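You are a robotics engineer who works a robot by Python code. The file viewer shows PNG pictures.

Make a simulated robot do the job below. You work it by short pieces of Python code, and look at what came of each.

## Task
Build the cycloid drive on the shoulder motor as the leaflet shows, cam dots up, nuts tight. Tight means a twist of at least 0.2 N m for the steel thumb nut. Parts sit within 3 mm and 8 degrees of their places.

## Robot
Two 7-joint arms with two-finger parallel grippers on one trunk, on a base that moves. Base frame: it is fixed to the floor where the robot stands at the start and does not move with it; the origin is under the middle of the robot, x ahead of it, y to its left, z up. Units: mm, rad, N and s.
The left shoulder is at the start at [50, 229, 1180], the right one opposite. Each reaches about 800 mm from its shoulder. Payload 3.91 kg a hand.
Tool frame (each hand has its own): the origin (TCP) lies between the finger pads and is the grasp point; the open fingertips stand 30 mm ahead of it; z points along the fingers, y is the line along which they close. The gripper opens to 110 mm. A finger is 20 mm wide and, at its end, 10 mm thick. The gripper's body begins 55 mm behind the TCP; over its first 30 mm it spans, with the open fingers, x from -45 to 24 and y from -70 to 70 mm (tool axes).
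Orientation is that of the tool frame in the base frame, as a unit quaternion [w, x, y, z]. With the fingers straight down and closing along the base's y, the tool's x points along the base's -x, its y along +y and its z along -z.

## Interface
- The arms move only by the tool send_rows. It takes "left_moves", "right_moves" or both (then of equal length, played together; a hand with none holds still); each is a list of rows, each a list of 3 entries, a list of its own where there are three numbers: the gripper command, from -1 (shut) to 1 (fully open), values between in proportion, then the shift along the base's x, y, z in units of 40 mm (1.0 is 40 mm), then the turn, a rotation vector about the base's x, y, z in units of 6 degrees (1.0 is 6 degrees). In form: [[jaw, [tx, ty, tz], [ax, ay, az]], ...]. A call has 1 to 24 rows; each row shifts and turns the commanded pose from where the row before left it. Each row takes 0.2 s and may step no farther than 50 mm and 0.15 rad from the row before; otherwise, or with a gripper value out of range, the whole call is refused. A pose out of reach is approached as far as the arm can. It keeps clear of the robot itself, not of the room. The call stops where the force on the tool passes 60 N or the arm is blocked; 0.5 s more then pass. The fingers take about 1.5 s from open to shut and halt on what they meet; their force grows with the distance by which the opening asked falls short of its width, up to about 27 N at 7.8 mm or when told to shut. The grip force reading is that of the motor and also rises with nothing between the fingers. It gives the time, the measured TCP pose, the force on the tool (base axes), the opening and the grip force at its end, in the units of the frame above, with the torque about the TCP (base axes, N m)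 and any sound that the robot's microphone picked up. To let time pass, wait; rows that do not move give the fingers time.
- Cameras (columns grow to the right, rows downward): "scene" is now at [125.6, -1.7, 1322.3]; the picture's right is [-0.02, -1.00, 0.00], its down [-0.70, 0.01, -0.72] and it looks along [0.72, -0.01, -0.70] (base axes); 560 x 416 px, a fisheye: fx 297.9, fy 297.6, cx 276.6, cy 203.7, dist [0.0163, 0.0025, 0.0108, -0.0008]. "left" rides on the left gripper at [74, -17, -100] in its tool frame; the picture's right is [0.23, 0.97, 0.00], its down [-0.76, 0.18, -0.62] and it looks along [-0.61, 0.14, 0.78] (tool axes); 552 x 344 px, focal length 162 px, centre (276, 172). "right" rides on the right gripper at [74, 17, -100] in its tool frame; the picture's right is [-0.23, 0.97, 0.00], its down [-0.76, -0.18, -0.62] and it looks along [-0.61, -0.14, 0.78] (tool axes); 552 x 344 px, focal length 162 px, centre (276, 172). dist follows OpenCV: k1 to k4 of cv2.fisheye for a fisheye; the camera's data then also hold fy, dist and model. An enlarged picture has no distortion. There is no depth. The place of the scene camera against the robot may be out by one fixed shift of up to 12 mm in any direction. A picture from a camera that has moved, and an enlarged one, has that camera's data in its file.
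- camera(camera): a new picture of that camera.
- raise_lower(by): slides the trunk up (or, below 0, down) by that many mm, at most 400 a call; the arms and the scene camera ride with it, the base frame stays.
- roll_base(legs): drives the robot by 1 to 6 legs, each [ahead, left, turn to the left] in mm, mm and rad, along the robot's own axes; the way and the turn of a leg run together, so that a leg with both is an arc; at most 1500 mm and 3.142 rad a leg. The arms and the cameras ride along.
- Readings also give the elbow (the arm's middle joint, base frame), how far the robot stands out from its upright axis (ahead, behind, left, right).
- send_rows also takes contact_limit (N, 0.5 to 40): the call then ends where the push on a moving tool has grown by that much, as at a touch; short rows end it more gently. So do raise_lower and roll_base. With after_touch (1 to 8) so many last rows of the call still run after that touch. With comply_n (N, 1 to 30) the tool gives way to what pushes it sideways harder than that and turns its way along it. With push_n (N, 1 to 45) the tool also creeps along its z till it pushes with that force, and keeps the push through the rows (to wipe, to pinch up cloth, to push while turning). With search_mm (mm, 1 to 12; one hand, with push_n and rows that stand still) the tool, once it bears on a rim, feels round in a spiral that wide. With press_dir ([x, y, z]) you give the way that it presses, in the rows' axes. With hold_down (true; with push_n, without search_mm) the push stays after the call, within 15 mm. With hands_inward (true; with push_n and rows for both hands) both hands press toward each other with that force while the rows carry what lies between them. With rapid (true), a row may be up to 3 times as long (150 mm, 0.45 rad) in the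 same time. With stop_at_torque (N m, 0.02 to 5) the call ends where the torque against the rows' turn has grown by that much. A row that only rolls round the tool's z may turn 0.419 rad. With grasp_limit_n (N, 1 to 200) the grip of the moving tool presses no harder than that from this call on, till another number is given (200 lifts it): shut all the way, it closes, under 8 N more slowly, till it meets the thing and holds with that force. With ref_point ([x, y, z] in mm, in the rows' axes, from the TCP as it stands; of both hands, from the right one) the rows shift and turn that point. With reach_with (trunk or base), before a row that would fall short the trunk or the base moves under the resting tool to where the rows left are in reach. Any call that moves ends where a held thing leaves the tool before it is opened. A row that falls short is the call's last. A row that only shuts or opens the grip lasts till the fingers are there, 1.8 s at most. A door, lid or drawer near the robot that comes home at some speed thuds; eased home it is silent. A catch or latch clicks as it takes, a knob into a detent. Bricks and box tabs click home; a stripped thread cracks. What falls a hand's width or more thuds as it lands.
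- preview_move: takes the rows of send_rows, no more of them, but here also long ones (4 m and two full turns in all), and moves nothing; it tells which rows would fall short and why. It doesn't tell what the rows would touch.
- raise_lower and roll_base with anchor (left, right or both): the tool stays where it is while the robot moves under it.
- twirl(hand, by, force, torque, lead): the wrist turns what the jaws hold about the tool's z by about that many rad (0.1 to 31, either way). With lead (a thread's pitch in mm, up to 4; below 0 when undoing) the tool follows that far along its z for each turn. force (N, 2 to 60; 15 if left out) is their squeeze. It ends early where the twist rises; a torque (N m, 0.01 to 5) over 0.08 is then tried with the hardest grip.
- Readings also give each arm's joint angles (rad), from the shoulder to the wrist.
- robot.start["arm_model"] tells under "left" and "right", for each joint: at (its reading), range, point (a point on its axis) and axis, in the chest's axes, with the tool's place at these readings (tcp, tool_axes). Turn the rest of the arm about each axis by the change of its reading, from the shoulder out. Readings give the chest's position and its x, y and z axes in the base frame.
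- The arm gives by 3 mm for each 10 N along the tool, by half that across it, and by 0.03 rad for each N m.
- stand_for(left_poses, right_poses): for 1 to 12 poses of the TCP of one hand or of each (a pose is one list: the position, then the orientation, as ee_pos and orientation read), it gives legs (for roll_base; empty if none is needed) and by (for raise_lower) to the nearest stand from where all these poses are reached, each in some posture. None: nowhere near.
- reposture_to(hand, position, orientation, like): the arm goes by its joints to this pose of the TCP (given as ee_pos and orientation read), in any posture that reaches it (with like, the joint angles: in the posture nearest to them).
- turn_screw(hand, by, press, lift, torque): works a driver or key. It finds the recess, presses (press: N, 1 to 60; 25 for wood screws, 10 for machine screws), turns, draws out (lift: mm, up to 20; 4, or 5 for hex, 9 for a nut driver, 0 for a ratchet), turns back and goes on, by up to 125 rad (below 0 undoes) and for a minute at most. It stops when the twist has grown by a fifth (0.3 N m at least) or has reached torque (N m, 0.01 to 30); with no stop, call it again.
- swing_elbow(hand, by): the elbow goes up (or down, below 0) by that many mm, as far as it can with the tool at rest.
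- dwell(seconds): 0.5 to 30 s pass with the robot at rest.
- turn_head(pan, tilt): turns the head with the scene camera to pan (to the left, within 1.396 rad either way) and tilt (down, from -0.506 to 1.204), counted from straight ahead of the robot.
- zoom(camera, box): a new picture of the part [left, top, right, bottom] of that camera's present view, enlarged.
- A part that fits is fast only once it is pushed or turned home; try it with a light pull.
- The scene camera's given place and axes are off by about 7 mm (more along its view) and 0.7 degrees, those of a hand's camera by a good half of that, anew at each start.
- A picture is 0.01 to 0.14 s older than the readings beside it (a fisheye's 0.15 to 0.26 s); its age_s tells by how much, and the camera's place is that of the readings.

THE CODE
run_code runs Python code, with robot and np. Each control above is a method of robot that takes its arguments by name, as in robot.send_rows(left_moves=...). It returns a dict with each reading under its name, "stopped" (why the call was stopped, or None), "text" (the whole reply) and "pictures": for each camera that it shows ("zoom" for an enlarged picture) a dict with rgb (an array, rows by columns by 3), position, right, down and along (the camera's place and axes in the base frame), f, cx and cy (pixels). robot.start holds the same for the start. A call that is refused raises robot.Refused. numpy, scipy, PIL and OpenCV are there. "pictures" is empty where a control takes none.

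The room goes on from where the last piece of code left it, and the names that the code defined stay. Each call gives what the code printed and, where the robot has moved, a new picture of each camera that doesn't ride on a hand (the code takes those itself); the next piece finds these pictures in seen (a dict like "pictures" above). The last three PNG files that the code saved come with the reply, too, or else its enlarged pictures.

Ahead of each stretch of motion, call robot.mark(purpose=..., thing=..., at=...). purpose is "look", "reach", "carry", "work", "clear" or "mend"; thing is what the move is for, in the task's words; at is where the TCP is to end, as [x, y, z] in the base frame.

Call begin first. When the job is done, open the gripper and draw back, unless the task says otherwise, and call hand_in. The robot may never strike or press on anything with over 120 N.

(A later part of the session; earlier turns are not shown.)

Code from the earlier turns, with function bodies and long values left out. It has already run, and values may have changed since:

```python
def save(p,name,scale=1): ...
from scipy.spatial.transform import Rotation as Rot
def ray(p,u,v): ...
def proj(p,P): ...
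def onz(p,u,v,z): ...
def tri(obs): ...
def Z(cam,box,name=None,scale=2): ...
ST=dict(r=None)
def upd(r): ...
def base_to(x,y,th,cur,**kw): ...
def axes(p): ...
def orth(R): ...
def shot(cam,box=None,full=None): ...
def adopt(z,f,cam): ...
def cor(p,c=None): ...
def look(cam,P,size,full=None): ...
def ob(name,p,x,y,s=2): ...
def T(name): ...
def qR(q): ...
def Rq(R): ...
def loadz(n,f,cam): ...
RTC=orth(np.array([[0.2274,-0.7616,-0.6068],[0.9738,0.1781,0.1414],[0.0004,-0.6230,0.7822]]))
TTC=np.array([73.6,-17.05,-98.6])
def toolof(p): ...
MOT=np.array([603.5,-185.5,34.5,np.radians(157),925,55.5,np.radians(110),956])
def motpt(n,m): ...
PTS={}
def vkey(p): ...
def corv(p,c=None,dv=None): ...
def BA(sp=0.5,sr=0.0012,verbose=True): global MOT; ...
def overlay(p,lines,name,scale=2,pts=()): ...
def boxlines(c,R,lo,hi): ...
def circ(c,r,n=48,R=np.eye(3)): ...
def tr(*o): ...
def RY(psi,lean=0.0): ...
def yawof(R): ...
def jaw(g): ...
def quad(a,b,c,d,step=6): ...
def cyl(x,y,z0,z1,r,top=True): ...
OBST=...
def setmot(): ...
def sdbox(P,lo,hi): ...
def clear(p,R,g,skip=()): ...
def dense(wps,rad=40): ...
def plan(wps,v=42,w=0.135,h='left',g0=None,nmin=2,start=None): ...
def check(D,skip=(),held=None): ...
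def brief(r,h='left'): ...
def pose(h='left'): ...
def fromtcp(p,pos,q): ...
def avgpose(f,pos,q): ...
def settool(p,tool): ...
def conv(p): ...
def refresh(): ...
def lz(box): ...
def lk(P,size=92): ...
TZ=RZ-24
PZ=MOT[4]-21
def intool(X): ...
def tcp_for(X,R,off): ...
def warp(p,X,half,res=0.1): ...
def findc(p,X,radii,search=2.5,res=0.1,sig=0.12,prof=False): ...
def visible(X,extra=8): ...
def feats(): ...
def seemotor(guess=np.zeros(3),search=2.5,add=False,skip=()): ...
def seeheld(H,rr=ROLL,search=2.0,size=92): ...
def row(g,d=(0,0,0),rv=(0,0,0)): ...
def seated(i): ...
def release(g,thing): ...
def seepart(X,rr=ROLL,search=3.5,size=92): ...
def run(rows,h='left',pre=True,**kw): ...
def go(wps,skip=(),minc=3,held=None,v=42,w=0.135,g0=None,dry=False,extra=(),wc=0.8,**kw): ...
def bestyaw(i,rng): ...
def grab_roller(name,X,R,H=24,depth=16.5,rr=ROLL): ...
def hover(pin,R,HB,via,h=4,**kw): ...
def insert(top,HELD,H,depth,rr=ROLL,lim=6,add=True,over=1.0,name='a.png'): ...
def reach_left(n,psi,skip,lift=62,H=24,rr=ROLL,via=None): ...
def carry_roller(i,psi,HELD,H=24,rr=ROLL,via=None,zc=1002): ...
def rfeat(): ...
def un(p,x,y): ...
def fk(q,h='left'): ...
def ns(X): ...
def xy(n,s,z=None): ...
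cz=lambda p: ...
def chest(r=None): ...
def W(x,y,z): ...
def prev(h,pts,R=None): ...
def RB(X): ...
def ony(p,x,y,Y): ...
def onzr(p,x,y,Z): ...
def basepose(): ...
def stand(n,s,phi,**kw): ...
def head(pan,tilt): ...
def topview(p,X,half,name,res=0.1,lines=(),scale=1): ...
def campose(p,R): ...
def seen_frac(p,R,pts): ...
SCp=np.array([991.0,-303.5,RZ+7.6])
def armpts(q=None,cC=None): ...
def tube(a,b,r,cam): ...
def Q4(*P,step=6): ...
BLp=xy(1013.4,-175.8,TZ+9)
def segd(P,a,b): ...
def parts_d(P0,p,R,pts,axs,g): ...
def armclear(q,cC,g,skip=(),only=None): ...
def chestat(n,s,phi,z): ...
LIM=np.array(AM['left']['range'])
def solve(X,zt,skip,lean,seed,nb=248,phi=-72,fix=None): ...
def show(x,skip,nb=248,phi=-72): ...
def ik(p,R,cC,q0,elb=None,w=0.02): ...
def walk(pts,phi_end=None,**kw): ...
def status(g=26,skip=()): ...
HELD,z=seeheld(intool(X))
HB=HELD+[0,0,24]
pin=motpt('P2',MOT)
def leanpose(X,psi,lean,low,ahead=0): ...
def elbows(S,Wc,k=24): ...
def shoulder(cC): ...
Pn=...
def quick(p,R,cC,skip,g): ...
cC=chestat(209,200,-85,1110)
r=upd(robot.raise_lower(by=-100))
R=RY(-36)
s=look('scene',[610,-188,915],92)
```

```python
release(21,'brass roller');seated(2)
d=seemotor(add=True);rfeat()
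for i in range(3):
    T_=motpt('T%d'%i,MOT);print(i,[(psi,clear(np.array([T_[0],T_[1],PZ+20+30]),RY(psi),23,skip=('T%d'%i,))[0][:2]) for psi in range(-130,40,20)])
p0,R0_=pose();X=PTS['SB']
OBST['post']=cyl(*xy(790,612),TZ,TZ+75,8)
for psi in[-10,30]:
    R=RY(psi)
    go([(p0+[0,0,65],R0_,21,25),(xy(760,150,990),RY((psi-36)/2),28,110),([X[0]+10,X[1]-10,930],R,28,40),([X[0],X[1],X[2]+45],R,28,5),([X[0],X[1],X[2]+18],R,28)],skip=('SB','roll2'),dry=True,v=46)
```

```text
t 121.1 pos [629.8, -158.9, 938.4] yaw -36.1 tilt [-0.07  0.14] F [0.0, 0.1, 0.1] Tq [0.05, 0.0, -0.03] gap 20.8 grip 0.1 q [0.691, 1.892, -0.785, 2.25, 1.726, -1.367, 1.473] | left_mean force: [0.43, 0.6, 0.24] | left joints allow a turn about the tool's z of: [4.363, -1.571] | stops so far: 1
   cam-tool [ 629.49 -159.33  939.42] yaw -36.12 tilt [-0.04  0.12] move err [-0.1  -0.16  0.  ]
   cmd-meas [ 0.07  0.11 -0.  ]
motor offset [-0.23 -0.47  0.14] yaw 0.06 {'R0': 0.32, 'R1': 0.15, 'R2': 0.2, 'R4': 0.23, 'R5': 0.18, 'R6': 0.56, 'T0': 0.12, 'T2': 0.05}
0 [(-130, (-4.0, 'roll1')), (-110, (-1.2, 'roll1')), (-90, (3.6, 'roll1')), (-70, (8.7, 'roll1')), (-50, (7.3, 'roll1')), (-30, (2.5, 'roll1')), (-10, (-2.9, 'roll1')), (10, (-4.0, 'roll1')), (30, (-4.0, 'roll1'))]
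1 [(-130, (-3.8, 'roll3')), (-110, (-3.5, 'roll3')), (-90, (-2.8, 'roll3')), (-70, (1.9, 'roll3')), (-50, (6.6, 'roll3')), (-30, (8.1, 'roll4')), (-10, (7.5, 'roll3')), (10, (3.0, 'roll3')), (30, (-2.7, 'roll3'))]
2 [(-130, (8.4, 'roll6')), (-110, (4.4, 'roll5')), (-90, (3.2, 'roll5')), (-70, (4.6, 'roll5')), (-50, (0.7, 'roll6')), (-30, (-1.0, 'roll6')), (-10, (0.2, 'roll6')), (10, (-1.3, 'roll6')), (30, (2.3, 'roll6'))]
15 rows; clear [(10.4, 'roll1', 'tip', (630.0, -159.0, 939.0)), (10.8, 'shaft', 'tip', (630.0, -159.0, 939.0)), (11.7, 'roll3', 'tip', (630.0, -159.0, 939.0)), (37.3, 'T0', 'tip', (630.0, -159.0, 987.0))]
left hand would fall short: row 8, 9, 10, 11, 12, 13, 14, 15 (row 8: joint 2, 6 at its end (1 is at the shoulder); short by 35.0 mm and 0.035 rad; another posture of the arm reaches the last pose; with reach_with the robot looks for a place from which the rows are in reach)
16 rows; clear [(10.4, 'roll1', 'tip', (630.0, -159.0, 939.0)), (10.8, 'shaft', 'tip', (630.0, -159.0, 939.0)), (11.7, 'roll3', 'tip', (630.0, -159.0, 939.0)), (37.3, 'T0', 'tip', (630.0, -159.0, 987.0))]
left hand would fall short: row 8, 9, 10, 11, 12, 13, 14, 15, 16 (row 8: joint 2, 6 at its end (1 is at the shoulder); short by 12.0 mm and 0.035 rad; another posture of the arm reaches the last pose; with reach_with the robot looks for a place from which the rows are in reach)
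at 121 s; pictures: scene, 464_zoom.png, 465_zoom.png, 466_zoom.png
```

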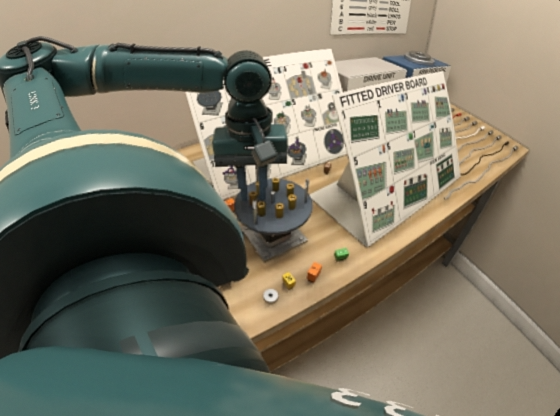

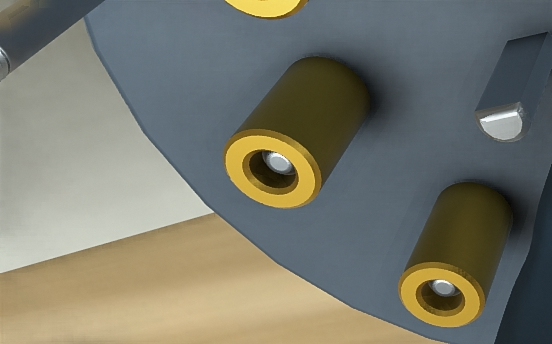

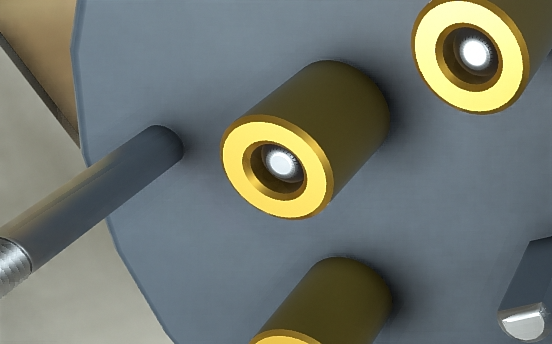

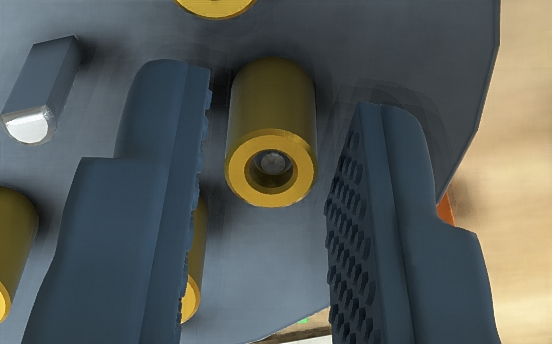

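```python
def clear(p,R,g,skip=()):
    best={};Wc=p-R[:,2]*190
    for n,O in OBST.items():
        if n in skip: continue
        O=O[np.linalg.norm(O-(p-R[:,2]*90),axis=1)<200]
        if not len(O): continue
        P=(O-p)@R;A=P.copy();A[:,1]=np.abs(A[:,1]);w=max(55,g/2+16)
        d={'tip':sdbox(A,[-10,g/2,8],[10,g/2+10,30]),'fing':sdbox(A,[-11,g/2,-55],[11,g/2+15,8]),
           'body':np.minimum(sdbox(P,[-25,-w,-107],[25,w,-55]),sdbox(P,[-45,-40,-107],[0,40,-55])),'cam':sdbox((P-TTC)@RTC,[-15,-15,-28],[15,15,3]),
           'wrist':np.minimum(np.maximum(np.linalg.norm(P[:,:2],axis=1)-34,np.abs(P[:,2]+148)-42),np.linalg.norm(O-Wc,axis=1)-41)}
        k=min(d,key=lambda k:d[k].min());best[n]=(round(float(d[k].min()),1),k)
    return sorted([(v[0],n,v[1]) for n,v in best.items()])[:3]
def simarm(poses,skip=()):
    q=np.array(ST['r']['left_joint angles']);cC=chest();w=(1e9,);only=[n for n in('cyc','strut','wall','board','T0','T1','T2','tray') if n not in skip]
    for p,R,g in poses:
        q,e=ik(p,R,cC,q);c=[x for x in armclear(q,cC,g,only=only) if x[2] in('fore','elbow','upper')]
        if c and c[0]<w: w=c[0]
        if e>1: print('  ik err',round(e,1),ns(p))
    print('  sim end q',q,'worst arm',w)
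SCp[2]=PTS['SB'][2];print(PTS['SB'])
pg,Rg=leanpose(SCp,80.2+20,-52,TZ+19,-2);print(ns(pg),clear(pg,Rg,28,('SC',)))
WSC=[(p0+[0,0,65],R0_,21,25),(xy(800,110,1000),RY(45,-15),28,100),(pg-Rg[:,2]*150+[0,0,15],Rg,28,40),(pg-Rg[:,2]*45,Rg,28)]
rows,poses,D=plan(WSC+[(pg,Rg,28)],v=44,w=0.145);print(len(rows),check(D,('SC','roll2')));simarm(poses)
def prevall(rows):
    "preview more than 24 rows by merging neighbours"
    while len(rows)>24:
        out=[]
        for i in range(0,len(rows),2):
            ch=rows[i:i+2];Q=Rot.identity()
            for c in ch: Q=Rot.from_rotvec(np.array(c[2])*np.radians(6))*Q
            out.append([ch[-1][0],[float(x) for x in np.sum([c[1] for c in ch],0)],[float(x) for x in Q.as_rotvec()/np.radians(6)]])
        rows=out
    return robot.preview_move(left_moves=rows)['text']
print(prevall(rows))
```

```text
[699.03 281.71 831.61]
[1021.53 -112.08  845.03] [(13.9, 'wall', 'body'), (18.4, 'strut', 'body'), (30.7, 'blue', 'tip')]
25 [(10.4, 'roll1', 'tip', (629.0, -159.0, 939.0)), (10.7, 'shaft', 'tip', (629.0, -159.0, 939.0)), (11.7, 'roll3', 'tip', (629.0, -159.0, 939.0)), (13.9, 'wall', 'body', (988.0, -284.0, 845.0))]
  ik err 6.1 [1021.53 -112.08  845.03]
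  sim end q [ 2.    1.64 -2.56  0.94  2.85 -0.46  1.91] worst arm (212.9, 'T0', 'upper')
every row is in reach
at 121 s; pictures: scene
```

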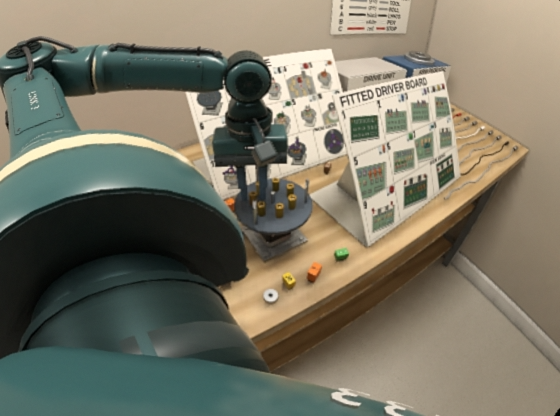

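```python
robot.mark(purpose='reach',thing='black spacer behind the leaflet',at=[float(x) for x in pg])
def armonly(g=28):
    p,R,pts,axs=armpts();out=[]
    for n in('cyc','strut','wall','board','tray','T0','T1','T2'):
        D=parts_d(OBST[n],p,R,pts,axs,g);k=min(('fore','elbow','upper','wrist'),key=lambda k:D[k].min());out.append((round(float(D[k].min())),n,k))
    return sorted(out)[:2]
_status=status
def status(g=26,skip=()): _status(g,skip);print('   arm',armonly(g))
go(WSC[:2]+[(pg-Rg[:,2]*130+[0,0,12],Rg,28)],skip=('SC','roll2'),v=44,w=0.145);status(28)
SPC=[(3.25,-0.7),(3.95,0),(6.9,0),(7.5,-0.6)]
z=lk(SCp,92);Y,s=findc(cor(z),SCp,SPC,4,prof=True);print(Y,s);overlay(cor(z),[circ(Y,3.95),circ(Y-[0,0,.6],7.5)],'a.png');save(ST['f'],'b.png',2)
```

```text
21 rows; clear [(10.4, 'roll1', 'tip', (630.0, -159.0, 939.0)), (10.8, 'shaft', 'tip', (630.0, -159.0, 939.0)), (11.7, 'roll3', 'tip', (630.0, -159.0, 939.0)), (28.8, 'cyc', 'body', (960.0, -174.0, 941.0))]
t 125.7 pos [968.7, -183.5, 935.0] yaw 100.4 tilt [  8.02 -44.45] F [-0.4, 0.3, -0.7] Tq [0.01, 0.02, 0.01] gap 27.5 grip 0.0 q [1.374, 2.044, -1.721, 1.353, 2.477, -0.541, 2.187] | left joints allow a turn about the tool's z of: [5.411, -1.047] | stops so far: 1
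   cam-tool [ 969.57 -183.17  934.95] yaw 100.32 tilt [  7.96 -44.52] move err [ 0.22  0.42 -2.12]
   cmd-meas [-0.1  -0.22  1.48]
   elbow [ 717.44  308.62 1136.4 ] chest [ 207.52  195.68 1115.2 ] tcp [986.6  -15.46 934.95] [(31.6, 'cyc', 'body'), (48.9, 'wall', 'body'), (67.6, 'strut', 'tip')]
   arm [(58, 'cyc', 'wrist'), (70, 'wall', 'wrist')]
  peaks [(2.35, 0.12), (3.0, 0.31), (3.6, 0.29), (4.0, 0.41), (6.4, 0.12), (6.9, 0.38)]
[ 990.78 -303.48  831.61] 0.46770209707229843
at 126 s; pictures: scene, a.png, b.png
```

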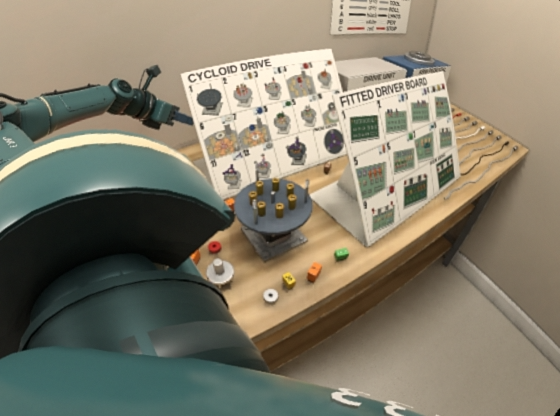

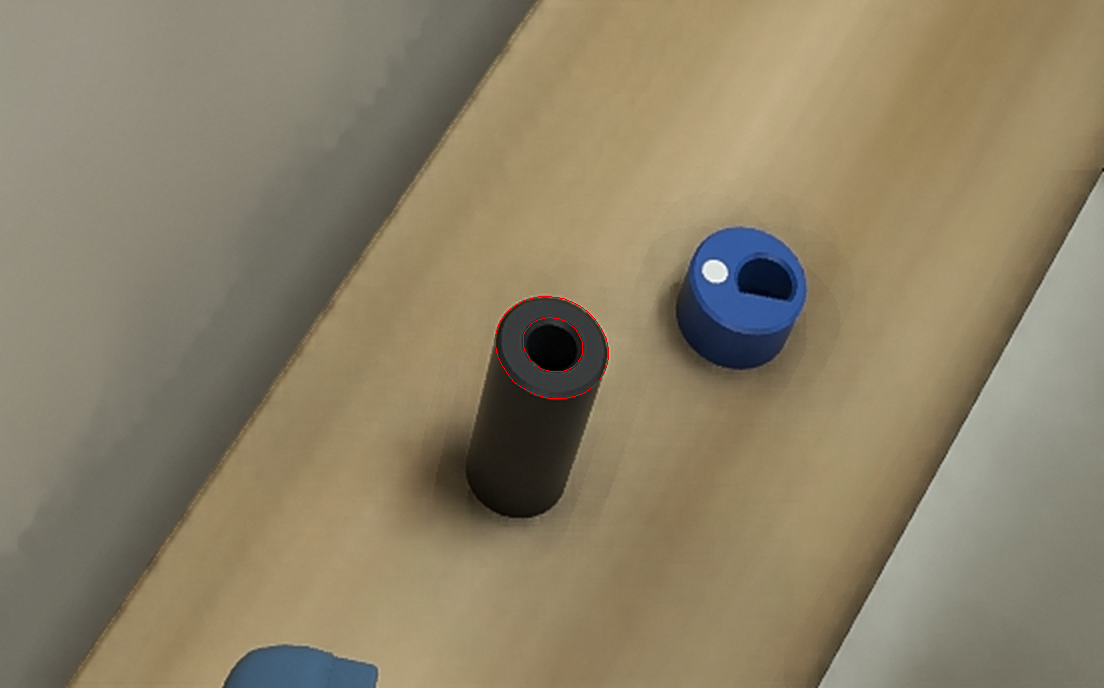

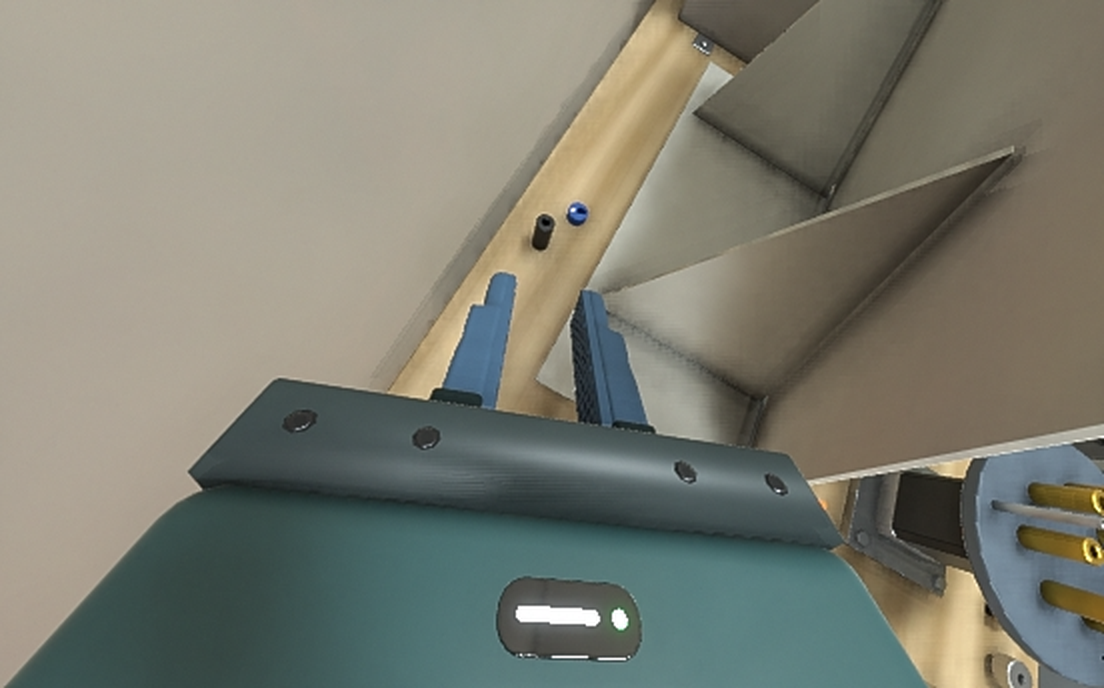

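```python
cf=cor(ST['f']);o,d_=ray(cf,1018/2,148/2);o=ns(o);d_=ns(d_);print('strut apex',o+d_*(-105-o[1])/d_[1])
bl6=lk(BLp,60)
SCp=Y.copy();pg,Rg=leanpose(SCp,100.2,-52,TZ+19,-1)
go([(pg-Rg[:,2]*40,Rg,28,10),(pg,Rg,28)],skip=('SC',),v=25);status(28,('SC',))
X,z=seepart(SCp,SPC,3);print('in tool',intool(X));overlay(cor(z),[circ(X,3.95),circ(X-[0,0,.6],7.5)],'a.png')
```

```text
strut apex [ 905.37 -105.   1007.86]
7 rows; clear [(14.0, 'wall', 'body', (988.0, -285.0, 845.0)), (18.0, 'strut', 'body', (988.0, -285.0, 845.0)), (29.9, 'blue', 'tip', (988.0, -285.0, 845.0)), (32.0, 'cyc', 'body', (969.0, -183.0, 936.0))]
Traceback (most recent call last):
  File "code79", line 5, in <module>
    go([(pg-Rg[:,2]*40,Rg,28,10),(pg,Rg,28)],skip=('SC',),v=25);status(28,('SC',))
    ~~^^^^^^^^^^^^^^^^^^^^^^^^^^^^^^^^^^^^^^^^^^^^^^^^^^^^^^^^^
  File "code35", line 16, in go
    return run(rows+list(extra),**kw)
  File "code35", line 5, in run
    r=_run(rows,h,pre,**kw)
  File "code27", line 13, in run
    if 'every row is in reach' not in t: raise RuntimeError(t)
                                         ^^^^^^^^^^^^^^^^^^^^^
RuntimeError: left hand would fall short: row 7 (row 7: joint 3, 5 at its end (1 is at the shoulder); short by 8.0 mm and 0.0 rad; another posture of the arm reaches the last pose; with reach_with the robot looks for a place from which the rows are in reach)
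at 126 s; pictures: scene, 477_zoom.png
```

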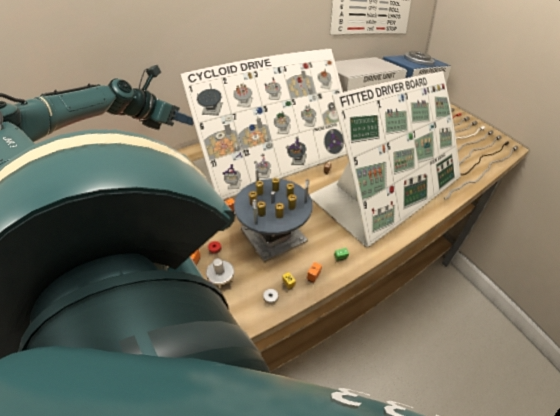

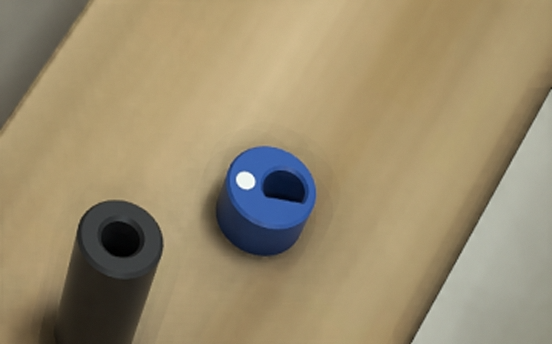

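```python
def sweep(p,R,cC,q0,ts=range(0,181,20),skip=(),g=28):
    S=shoulder(cC);Wc=p-R[:,2]*190;d=np.linalg.norm(Wc-S);u=(Wc-S)/d;a=(310.6**2-300.6**2+d*d)/(2*d);r=np.sqrt(max(310.6**2-a*a,0))
    e1=np.array([0,0,1.])-u*u[2];e1/=np.linalg.norm(e1);e2=np.cross(e1,u);out=[]
    for t in ts:
        el=S+u*a+r*(e1*np.cos(np.radians(t))+e2*np.sin(np.radians(t)));q,e=ik(p,R,cC,q0,el,w=0.03);pts,axs=armpts(q,cC)[2:]
        fc=min(parts_d(OBST[n],p,R,pts,axs,g)[k].min() for n in('cyc','board','tray') for k in('fore','elbow','upper'))
        print('  t',t,'d %.0f'%d,q,'err %.1f'%e,'elbow',np.round(ns(pts[3])),'margin %.2f'%np.minimum(q-LIM[:,0],LIM[:,1]-q).min(),'fore %.0f'%fc)
qn=np.array(ST['r']['left_joint angles'])
for dz in[0,-60]:
    c_,C_=chest();print(dz);sweep(pg,Rg,(c_+[0,0,dz],C_),qn,range(20,141,20))
```

```text
0
  t 20 d 569 [ 2.    1.64 -2.56  0.94  2.85 -0.45  1.91] err 7.3 elbow [ 749.  194. 1095.] margin 0.01 fore 56
  t 40 d 569 [ 2.    1.64 -2.56  0.94  2.85 -0.45  1.91] err 7.3 elbow [ 749.  194. 1095.] margin 0.01 fore 56
  t 60 d 569 [ 2.    1.64 -2.56  0.94  2.85 -0.45  1.91] err 7.3 elbow [ 749.  194. 1095.] margin 0.01 fore 56
  t 80 d 569 [ 2.    1.64 -2.56  0.94  2.85 -0.45  1.91] err 7.3 elbow [ 749.  194. 1095.] margin 0.01 fore 56
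  t 100 d 569 [ 2.    1.64 -2.56  0.94  2.85 -0.45  1.91] err 7.3 elbow [ 749.  194. 1095.] margin 0.01 fore 56
  t 120 d 569 [ 2.    1.64 -2.56  0.94  2.85 -0.45  1.91] err 7.3 elbow [ 749.  194. 1095.] margin 0.01 fore 56
  t 140 d 569 [ 2.    1.64 -2.56  0.94  2.85 -0.45  1.91] err 7.3 elbow [ 749.  194. 1095.] margin 0.01 fore 56
-60
  t 20 d 556 [ 0.79  1.69 -1.33  0.99  2.85 -0.51  1.99] err 0.1 elbow [ 748.  199. 1070.] margin 0.01 fore 62
  t 40 d 556 [ 0.79  1.69 -1.33  0.99  2.85 -0.5   1.99] err 0.1 elbow [ 748.  199. 1070.] margin 0.01 fore 62
  t 60 d 556 [ 0.79  1.69 -1.34  0.99  2.85 -0.5   1.99] err 0.0 elbow [ 748.  199. 1070.] margin 0.01 fore 62
  t 80 d 556 [ 2.02  1.73 -2.24  0.99  2.32 -0.59  2.26] err 0.0 elbow [ 745.  215. 1029.] margin 0.32 fore 65
  t 100 d 556 [ 2.56  1.85 -2.46  0.99  1.9  -0.74  2.4 ] err 0.0 elbow [738. 217. 986.] margin 0.10 fore 66
  t 120 d 556 [ 2.86  1.97 -2.45  0.99  1.57 -0.9   2.44] err 0.0 elbow [728. 204. 945.] margin 0.10 fore 66
  t 140 d 556 [ 2.96  2.02 -2.42  0.99  1.46 -0.96  2.43] err 0.0 elbow [723. 196. 932.] margin 0.01 fore 65
at 126 s; pictures: none, as the robot has not moved
```

```python
def trunk(by,**kw):
    r=upd(robot.raise_lower(by=float(by),**kw));refresh();ST['cmd']=pose()[0].copy();print(brief(r),'chest z',r['chest position'][2],r['stands out']);return r
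print(clear(pose()[0]-[0,0,55],Rg,28))
trunk(-52);status(28)
go([(pg-Rg[:,2]*35,Rg,28,25),(pg,Rg,28)],skip=('SC',),v=25);status(28,('SC',))
X,z=seepart(SCp,SPC,3);print('in tool',intool(X));overlay(cor(z),[circ(X,3.95),circ(X-[0,0,.6],7.5)],'a.png')
```

```text
[(48.4, 'wall', 'body'), (48.7, 'bdrv', 'body'), (49.3, 'red', 'tip')]
t 126.9 pos [968.9, -182.5, 884.0] yaw 100.2 tilt [  7.95 -44.46] F [-0.3, -0.3, -0.8] Tq [-0.02, 0.01, -0.01] gap 27.5 grip 0.1 q [1.368, 2.046, -1.714, 1.353, 2.471, -0.546, 2.192] | stops so far: 1 chest z 1061.5 [446.0, 295.0, 806.0, 591.0]
   elbow [ 713.38  306.29 1085.5 ] chest [ 207.13  195.61 1061.5 ] tcp [986.14 -14.62 883.62] [(48.9, 'wall', 'body'), (51.7, 'bdrv', 'body'), (51.9, 'red', 'tip')]
   arm [(65, 'tray', 'wrist'), (71, 'wall', 'wrist')]
6 rows; clear [(14.0, 'wall', 'body', (988.0, -285.0, 845.0)), (18.0, 'strut', 'body', (988.0, -285.0, 845.0)), (29.9, 'blue', 'tip', (988.0, -285.0, 845.0)), (34.7, 'cycfoot', 'tip', (987.0, -281.0, 849.0))]
t 128.6 pos [986.6, -286.9, 845.4] yaw 100.2 tilt [  7.95 -44.46] F [-0.5, 0.2, -0.2] Tq [-0.01, 0.01, 0.0] gap 27.5 grip 0.0 q [1.419, 1.674, -1.85, 0.976, 2.648, -0.524, 2.094] | left joints allow a turn about the tool's z of: [5.236, -0.873] | stops so far: 1
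   cam-tool [ 986.69 -286.21  845.52] yaw 100.27 tilt [  8.   -44.46] move err [-0.81 -0.92  0.49]
   cmd-meas [ 0.57  0.64 -0.34]
   elbow [ 747.58  204.02 1057.2 ] chest [ 207.13  195.61 1061.5 ] tcp [1021.01 -114.08  845.52] [(13.8, 'wall', 'body'), (17.1, 'strut', 'body'), (28.8, 'blue', 'tip')]
   arm [(42, 'wall', 'wrist'), (44, 'strut', 'wrist')]
part [ 990.2  -303.22  831.61] off [-0.58  0.26  0.  ] score 0.55
in tool [-0.28 -0.44 22.25]
at 129 s; pictures: scene, a.png
```

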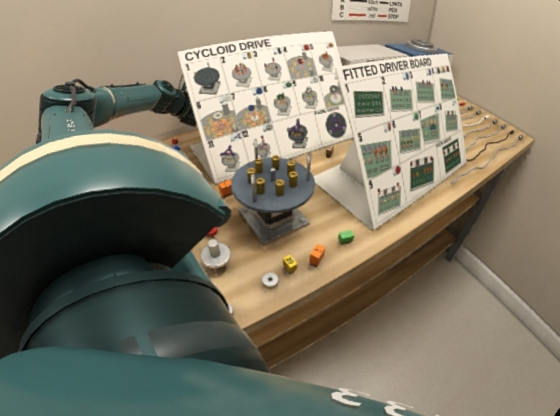

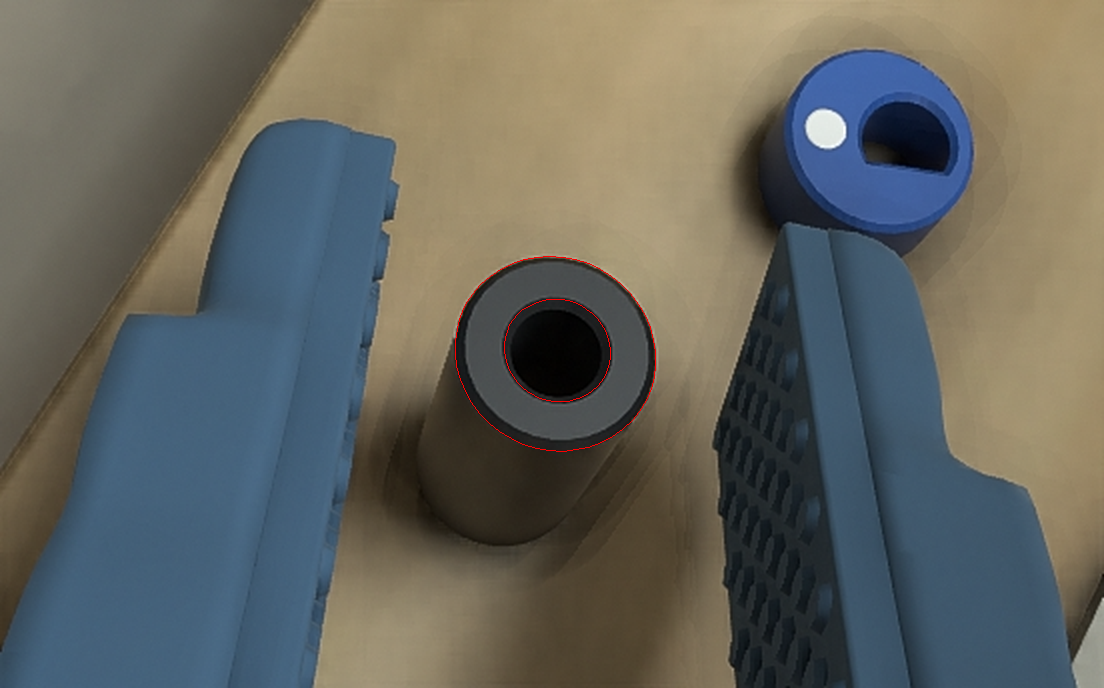

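```python
bl7=lk(BLp,70)
r=run([row(-1)],pre=False);ST['held']=([-30,-8,15],[8,8,45]);OBST.pop('SC')
HELD,z=seeheld(intool(X),SPC);UP=pose()[1].T@np.array([0,0,1.]);HB=HELD-32*UP;print(HELD,HB)
cC=chest();qn=np.array(r['left_joint angles'])
for i in range(3):
    T_=motpt('T%d'%i,MOT)
    for psi in range(40,200,20):
        R=RY(psi,-52);p=tcp_for([T_[0],T_[1],PZ+1],R,HB);d=np.linalg.norm(p-R[:,2]*190-shoulder(cC));c=clear(p,R,23,('T%d'%i,))
        if d>250 and c[0][0]>1: print(i,psi,'d %.0f'%d,c[:2])
```

```text
t 129.3 pos [986.7, -286.9, 845.4] yaw 100.3 tilt [  8.02 -44.41] F [0.1, 1.2, 0.6] Tq [0.0, 0.01, -0.03] gap 13.5 grip 26.8 q [1.419, 1.674, -1.85, 0.976, 2.648, -0.524, 2.094] | left_mean force: [-0.12, -0.03, -0.05] | left joints allow a turn about the tool's z of: [5.236, -0.873] | stops so far: 1
   cam-tool [ 986.76 -286.2   845.52] yaw 100.30 tilt [  8.04 -44.42] move err [ 0.07  0.01 -0.  ]
   cmd-meas [ 0.35  0.44 -0.24]
held [-0.26 -0.01 22.24] score 0.46
[-0.26 -0.01 22.24] [-25.48  -0.03  41.94]
at 129 s; pictures: scene, 487_zoom.png, 490_zoom.png
```

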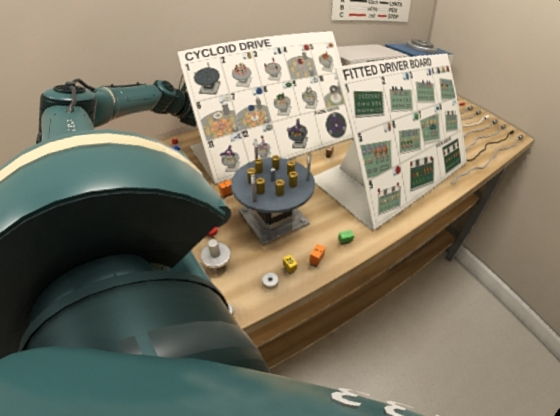

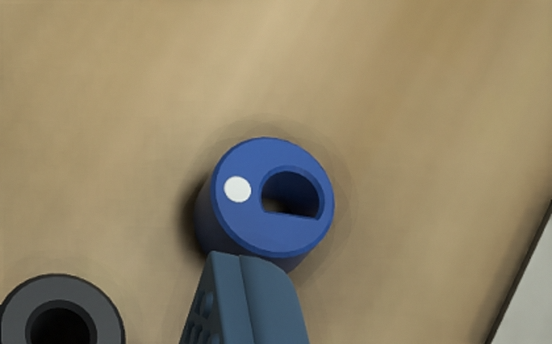

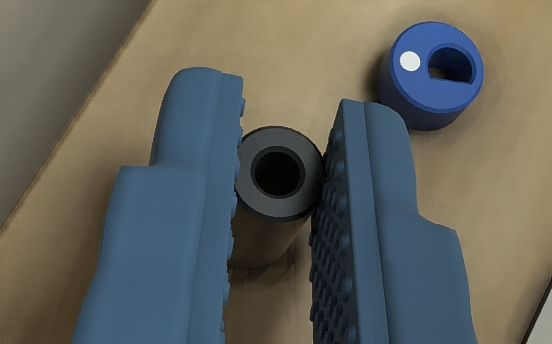

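```python
cC5=chestat(207,200,-42,1100)
for i in range(3):
    T_=motpt('T%d'%i,MOT)
    for psi in range(20,200,15):
        R=RY(psi,-52);out=[]
        for up in(3,7):
            p=tcp_for([T_[0],T_[1],PZ+up],R,HB);out.append(clear(p,R,22,('T%d'%i,))[0])
        Wc=p-R[:,2]*190
        if out[1][0]>1: print(i,psi,'d now %.0f turned %.0f'%(np.linalg.norm(Wc-shoulder(cC)),np.linalg.norm(Wc-shoulder(cC5))),out)
```

```text
0 20 d now 329 turned 453 [(-0.5, 'roll1', 'tip'), (2.7, 'roll1', 'tip')]
0 35 d now 293 turned 411 [(-0.4, 'roll1', 'tip'), (2.6, 'roll1', 'tip')]
0 50 d now 253 turned 368 [(0.7, 'roll1', 'tip'), (3.2, 'roll1', 'tip')]
0 65 d now 210 turned 326 [(4.7, 'roll1', 'tip'), (7.1, 'roll1', 'tip')]
0 80 d now 167 turned 290 [(8.0, 'roll1', 'tip'), (10.5, 'roll1', 'tip')]
0 95 d now 126 turned 265 [(10.5, 'roll1', 'tip'), (13.0, 'roll1', 'tip')]
0 110 d now 95 turned 257 [(13.1, 'roll1', 'tip'), (15.5, 'roll1', 'tip')]
0 125 d now 90 turned 267 [(13.1, 'roll1', 'tip'), (15.4, 'roll1', 'tip')]
0 140 d now 113 turned 292 [(10.5, 'roll1', 'tip'), (12.9, 'roll1', 'tip')]
0 155 d now 152 turned 329 [(8.0, 'roll1', 'tip'), (10.5, 'roll1', 'tip')]
0 170 d now 195 turned 371 [(4.6, 'roll1', 'tip'), (7.1, 'roll1', 'tip')]
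0 185 d now 238 turned 414 [(0.7, 'roll1', 'tip'), (3.2, 'roll1', 'tip')]
1 20 d now 429 turned 554 [(6.8, 'roll3', 'tip'), (9.2, 'roll3', 'tip')]
1 35 d now 392 turned 512 [(2.6, 'roll3', 'tip'), (5.1, 'roll3', 'tip')]
1 50 d now 351 turned 468 [(-0.4, 'roll3', 'tip'), (2.6, 'roll3', 'tip')]
1 65 d now 308 turned 426 [(-0.4, 'roll3', 'tip'), (2.6, 'roll3', 'tip')]
1 80 d now 265 turned 389 [(0.3, 'roll3', 'tip'), (3.0, 'roll3', 'tip')]
1 95 d now 226 turned 361 [(3.1, 'roll3', 'tip'), (6.3, 'roll3', 'tip')]
1 110 d now 197 turned 347 [(6.2, 'roll3', 'tip'), (8.4, 'T0', 'body')]
1 125 d now 185 turned 350 [(0.4, 'T0', 'body'), (3.6, 'T0', 'body')]
1 140 d now 195 turned 368 [(2.6, 'T0', 'body'), (5.7, 'T0', 'body')]
1 155 d now 222 turned 399 [(0.6, 'T0', 'body'), (3.8, 'T0', 'body')]
1 170 d now 260 turned 438 [(7.4, 'T0', 'body'), (7.4, 'T0', 'body')]
1 185 d now 303 turned 481 [(0.5, 'T2', 'body'), (3.7, 'T2', 'body')]
2 20 d now 376 turned 523 [(3.2, 'T1', 'body'), (6.3, 'T1', 'body')]
2 35 d now 335 turned 480 [(0.9, 'T1', 'body'), (4.1, 'T1', 'body')]
2 50 d now 291 turned 437 [(8.0, 'T0', 'body'), (8.0, 'T0', 'body')]
2 65 d now 248 turned 398 [(0.8, 'T0', 'body'), (3.9, 'T0', 'body')]
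2 80 d now 210 turned 368 [(2.8, 'T0', 'body'), (6.0, 'T0', 'body')]
2 95 d now 182 turned 351 [(0.7, 'T0', 'body'), (3.8, 'T0', 'body')]
2 110 d now 173 turned 349 [(5.2, 'roll5', 'tip'), (5.8, 'roll5', 'tip')]
2 125 d now 185 turned 364 [(6.2, 'roll5', 'tip'), (7.8, 'roll5', 'tip')]
2 140 d now 214 turned 392 [(3.5, 'roll6', 'tip'), (6.5, 'roll6', 'tip')]
2 155 d now 254 turned 430 [(1.1, 'roll6', 'tip'), (3.8, 'roll6', 'tip')]
2 170 d now 297 turned 472 [(0.7, 'roll6', 'tip'), (2.7, 'roll6', 'tip')]
2 185 d now 340 turned 515 [(2.4, 'roll6', 'tip'), (4.7, 'roll6', 'tip')]
at 129 s; pictures: none, as the robot has not moved
```

```python
p0,R0_=pose();T_=motpt('T1',MOT)
def wsc(psi):
    R=RY(psi,-52);tg=tcp_for(T_+[0,0,4],R,HB)
    return R,tg,[(p0+[0,0,22]-R0_[:,2]*8,R0_,0,15),(p0-R0_[:,2]*170+[0,0,10],R0_,0,50),(xy(840,110,1010),RY(75,-52),0,80),(tg+xy(10,25,35),R,0,25),(tg+[0,0,20],R,0,10),(tg,R,0)]
for psi in[15,25,35]:
    R,tg,Wp=wsc(psi);rows,poses,D=plan(Wp+[(tg-[0,0,52],R,0)],v=42,w=0.14);print(psi,len(rows),check(D,('T1',),held=16));print(prevall(rows));simarm(poses)
```

```text
15 20 [(8.4, 'roll3', 'tip', (684.0, -193.0, 942.0)), (14.5, 'wall', 'body', (987.0, -286.0, 846.0)), (17.0, 'strut', 'body', (987.0, -286.0, 846.0)), (22.4, 'plate', 'tip', (684.0, -193.0, 942.0))]
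every row is in reach
  sim end q [ 1.35  1.9  -1.43  1.66  2.55 -1.43  1.58] worst arm (199.9, 'T0', 'upper')
25 19 [(6.1, 'roll3', 'tip', (683.0, -191.0, 942.0)), (14.5, 'wall', 'body', (987.0, -286.0, 846.0)), (17.0, 'strut', 'body', (987.0, -286.0, 846.0)), (22.4, 'plate', 'tip', (683.0, -191.0, 942.0))]
every row is in reach
  sim end q [ 1.37  1.99 -1.46  1.77  2.54 -1.27  1.69] worst arm (199.8, 'T0', 'upper')
35 18 [(3.9, 'roll3', 'tip', (682.0, -188.0, 942.0)), (14.5, 'wall', 'body', (987.0, -286.0, 846.0)), (17.0, 'strut', 'body', (987.0, -286.0, 846.0)), (22.4, 'plate', 'tip', (682.0, -188.0, 942.0))]
every row is in reach
  sim end q [ 1.37  2.08 -1.47  1.88  2.52 -1.11  1.81] worst arm (199.6, 'T0', 'upper')
at 129 s; pictures: scene
```

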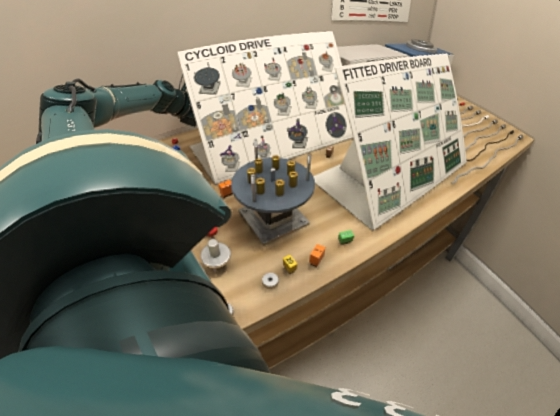

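```python
R,tg,Wp=wsc(20)
robot.mark(purpose='carry',thing='black spacer onto its stud',at=[float(x) for x in tg-[0,0,52]])
go(Wp,held=16,v=42,w=0.14);status(16)
d=seemotor(add=True);HELD,z=seeheld(HELD,SPC,size=110);HB=HELD-32*UP;p,R=pose();err=T_+d-(p+R@HB);print('err',err,'axis',R@UP)
overlay(cor(z),[circ(p+R@HELD,3.95),circ(p+R@HB,7.5)],'a.png',pts=[T_+d])
s=look('scene',T_,60);overlay(cor(s),[circ(p+R@HB,7.5)],'b.png',pts=[T_+d])
```

```text
18 rows; clear [(14.3, 'wall', 'body', (987.0, -286.0, 845.0)), (17.3, 'strut', 'body', (987.0, -286.0, 845.0)), (23.7, 'T1', 'tip', (684.0, -192.0, 994.0)), (28.0, 'cyc', 'body', (975.0, -220.0, 914.0))]
t 133.3 pos [684.7, -192.4, 993.8] yaw 19.8 tilt [-42.5  -15.29] F [0.0, 0.2, 0.6] Tq [0.0, 0.03, 0.04] gap 13.5 grip 27.1 q [1.525, 1.925, -1.384, 1.696, 2.489, -1.492, 1.813] | left joints allow a turn about the tool's z of: [5.061, -1.222] | stops so far: 1
   cam-tool [ 685.01 -192.07  993.97] yaw 19.89 tilt [-42.49 -15.33] move err [ 1.3   0.34 -0.51]
   cmd-meas [-0.66  0.08  0.19]
   elbow [ 729.44  277.91 1064.2 ] chest [ 206.84  194.95 1059.8 ] tcp [707.71 -72.67 993.97] [(23.0, 'T1', 'tip'), (51.4, 'roll3', 'tip'), (59.2, 'roll4', 'tip')]
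   arm [(64, 'cyc', 'wrist'), (113, 'strut', 'wrist')]
motor offset [-0.09  0.4   0.83] yaw -0.01 {'R0': 0.21, 'R1': 0.08, 'R2': 0.23, 'R5': 0.21, 'R6': 0.46, 'T0': 0.08, 'T2': 0.03}
held [-0.25 -0.02 22.26] score 0.53
err [-1.04  0.37 -2.86] axis [0. 0. 1.]
at 133 s; pictures: scene, a.png, b.png
```

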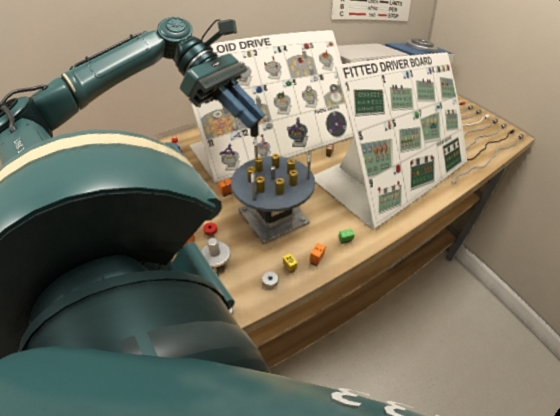

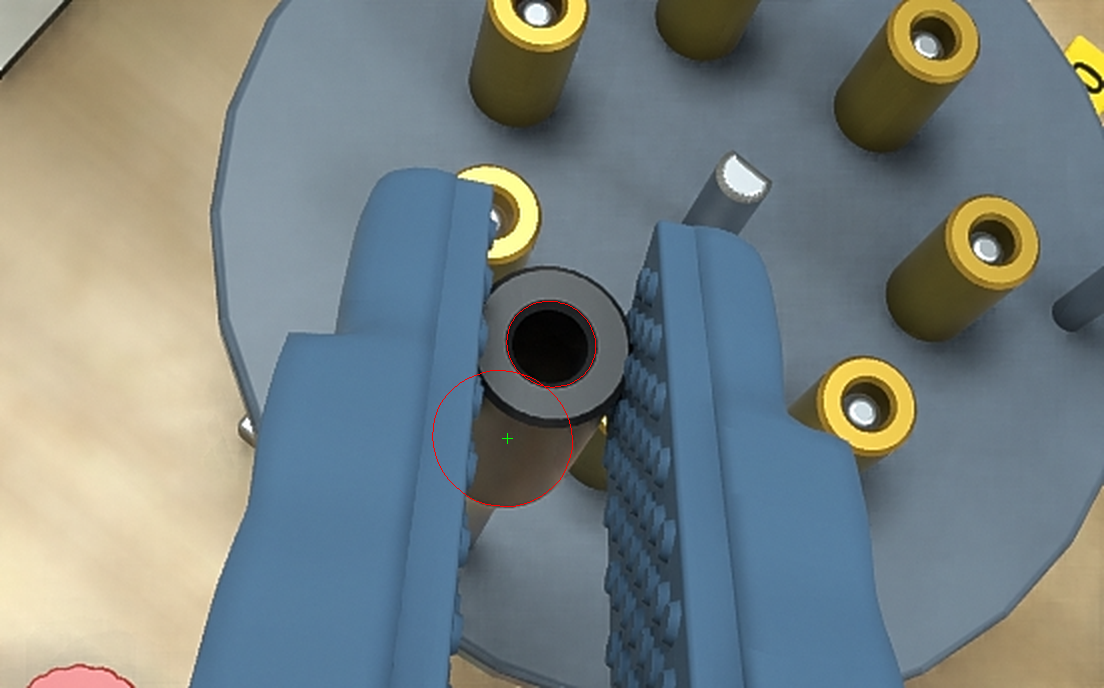

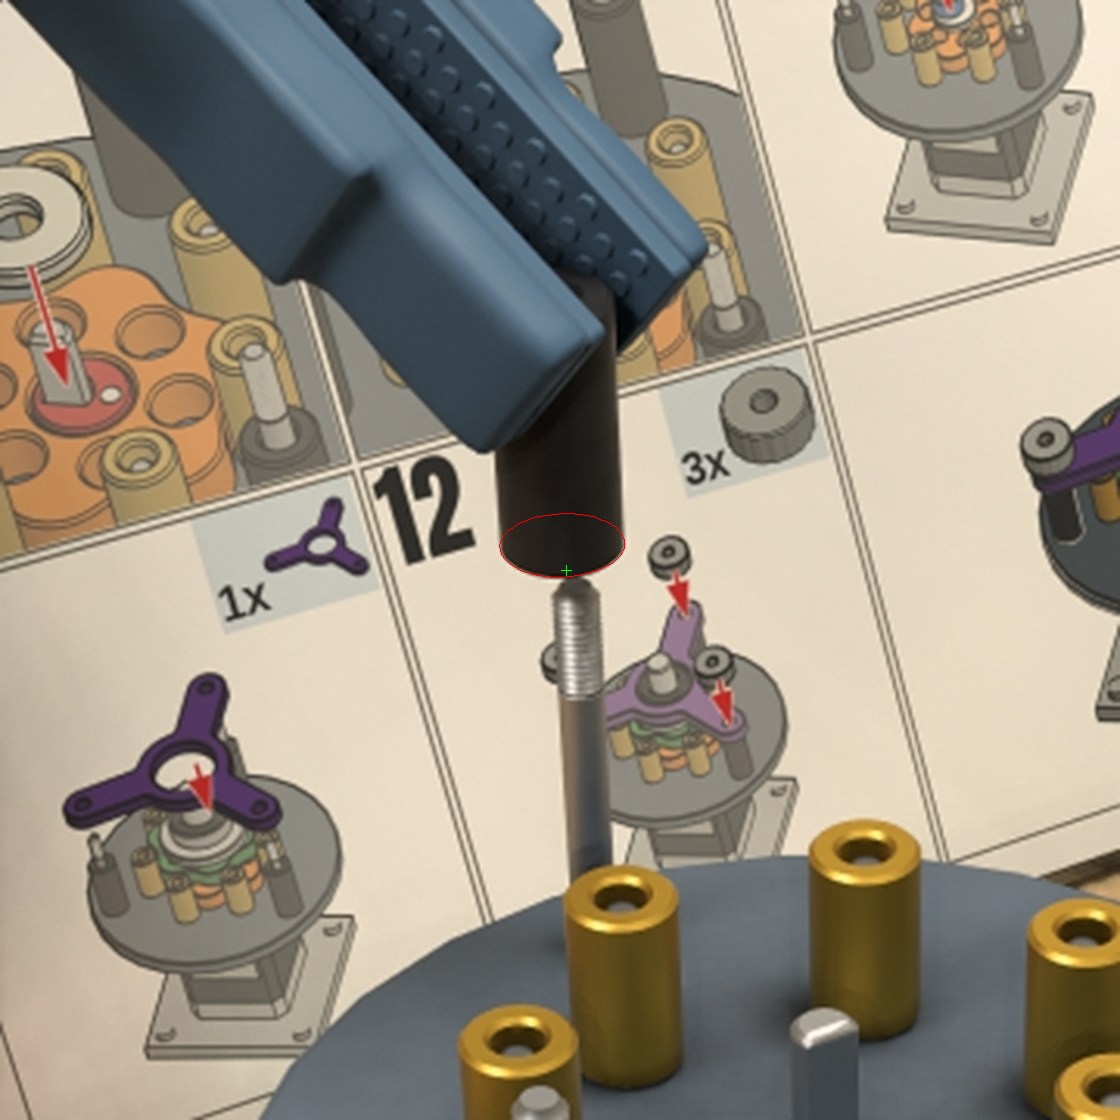

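```python
def cyl_l(X,z0,z1,r,cam):
    a=np.array([X[0],X[1],z0]);b=np.array([X[0],X[1],z1]);return tube(a,b,r,cam)
z=lk(T_+[0,0,-10],70);cz_=cor(z)
overlay(cz_,cyl_l(T_+d,PZ,T_[2],3,cz_)+[circ(p+R@HB,7.5)]+[(l,(0,255,255)) for l in tube(p+R@HB,p+R@HELD,7.5,cz_)],'a.png')
s=look('scene',T_+[-30,0,-10],100);cs=cor(s)
Ls=[]
for i in range(7): Ls+=[circ(motpt('P%d'%i,MOT)+d+[0,0,2.1],7)]
for i in range(3): Ls+=cyl_l(motpt('T%d'%i,MOT)+d,PZ,T_[2],3,cs)
overlay(cs,Ls+[(l,(0,255,255)) for l in tube(p+R@HB,p+R@HELD,7.5,cs)],'b.png')
```

```text
at 133 s; pictures: a.png, b.png
```

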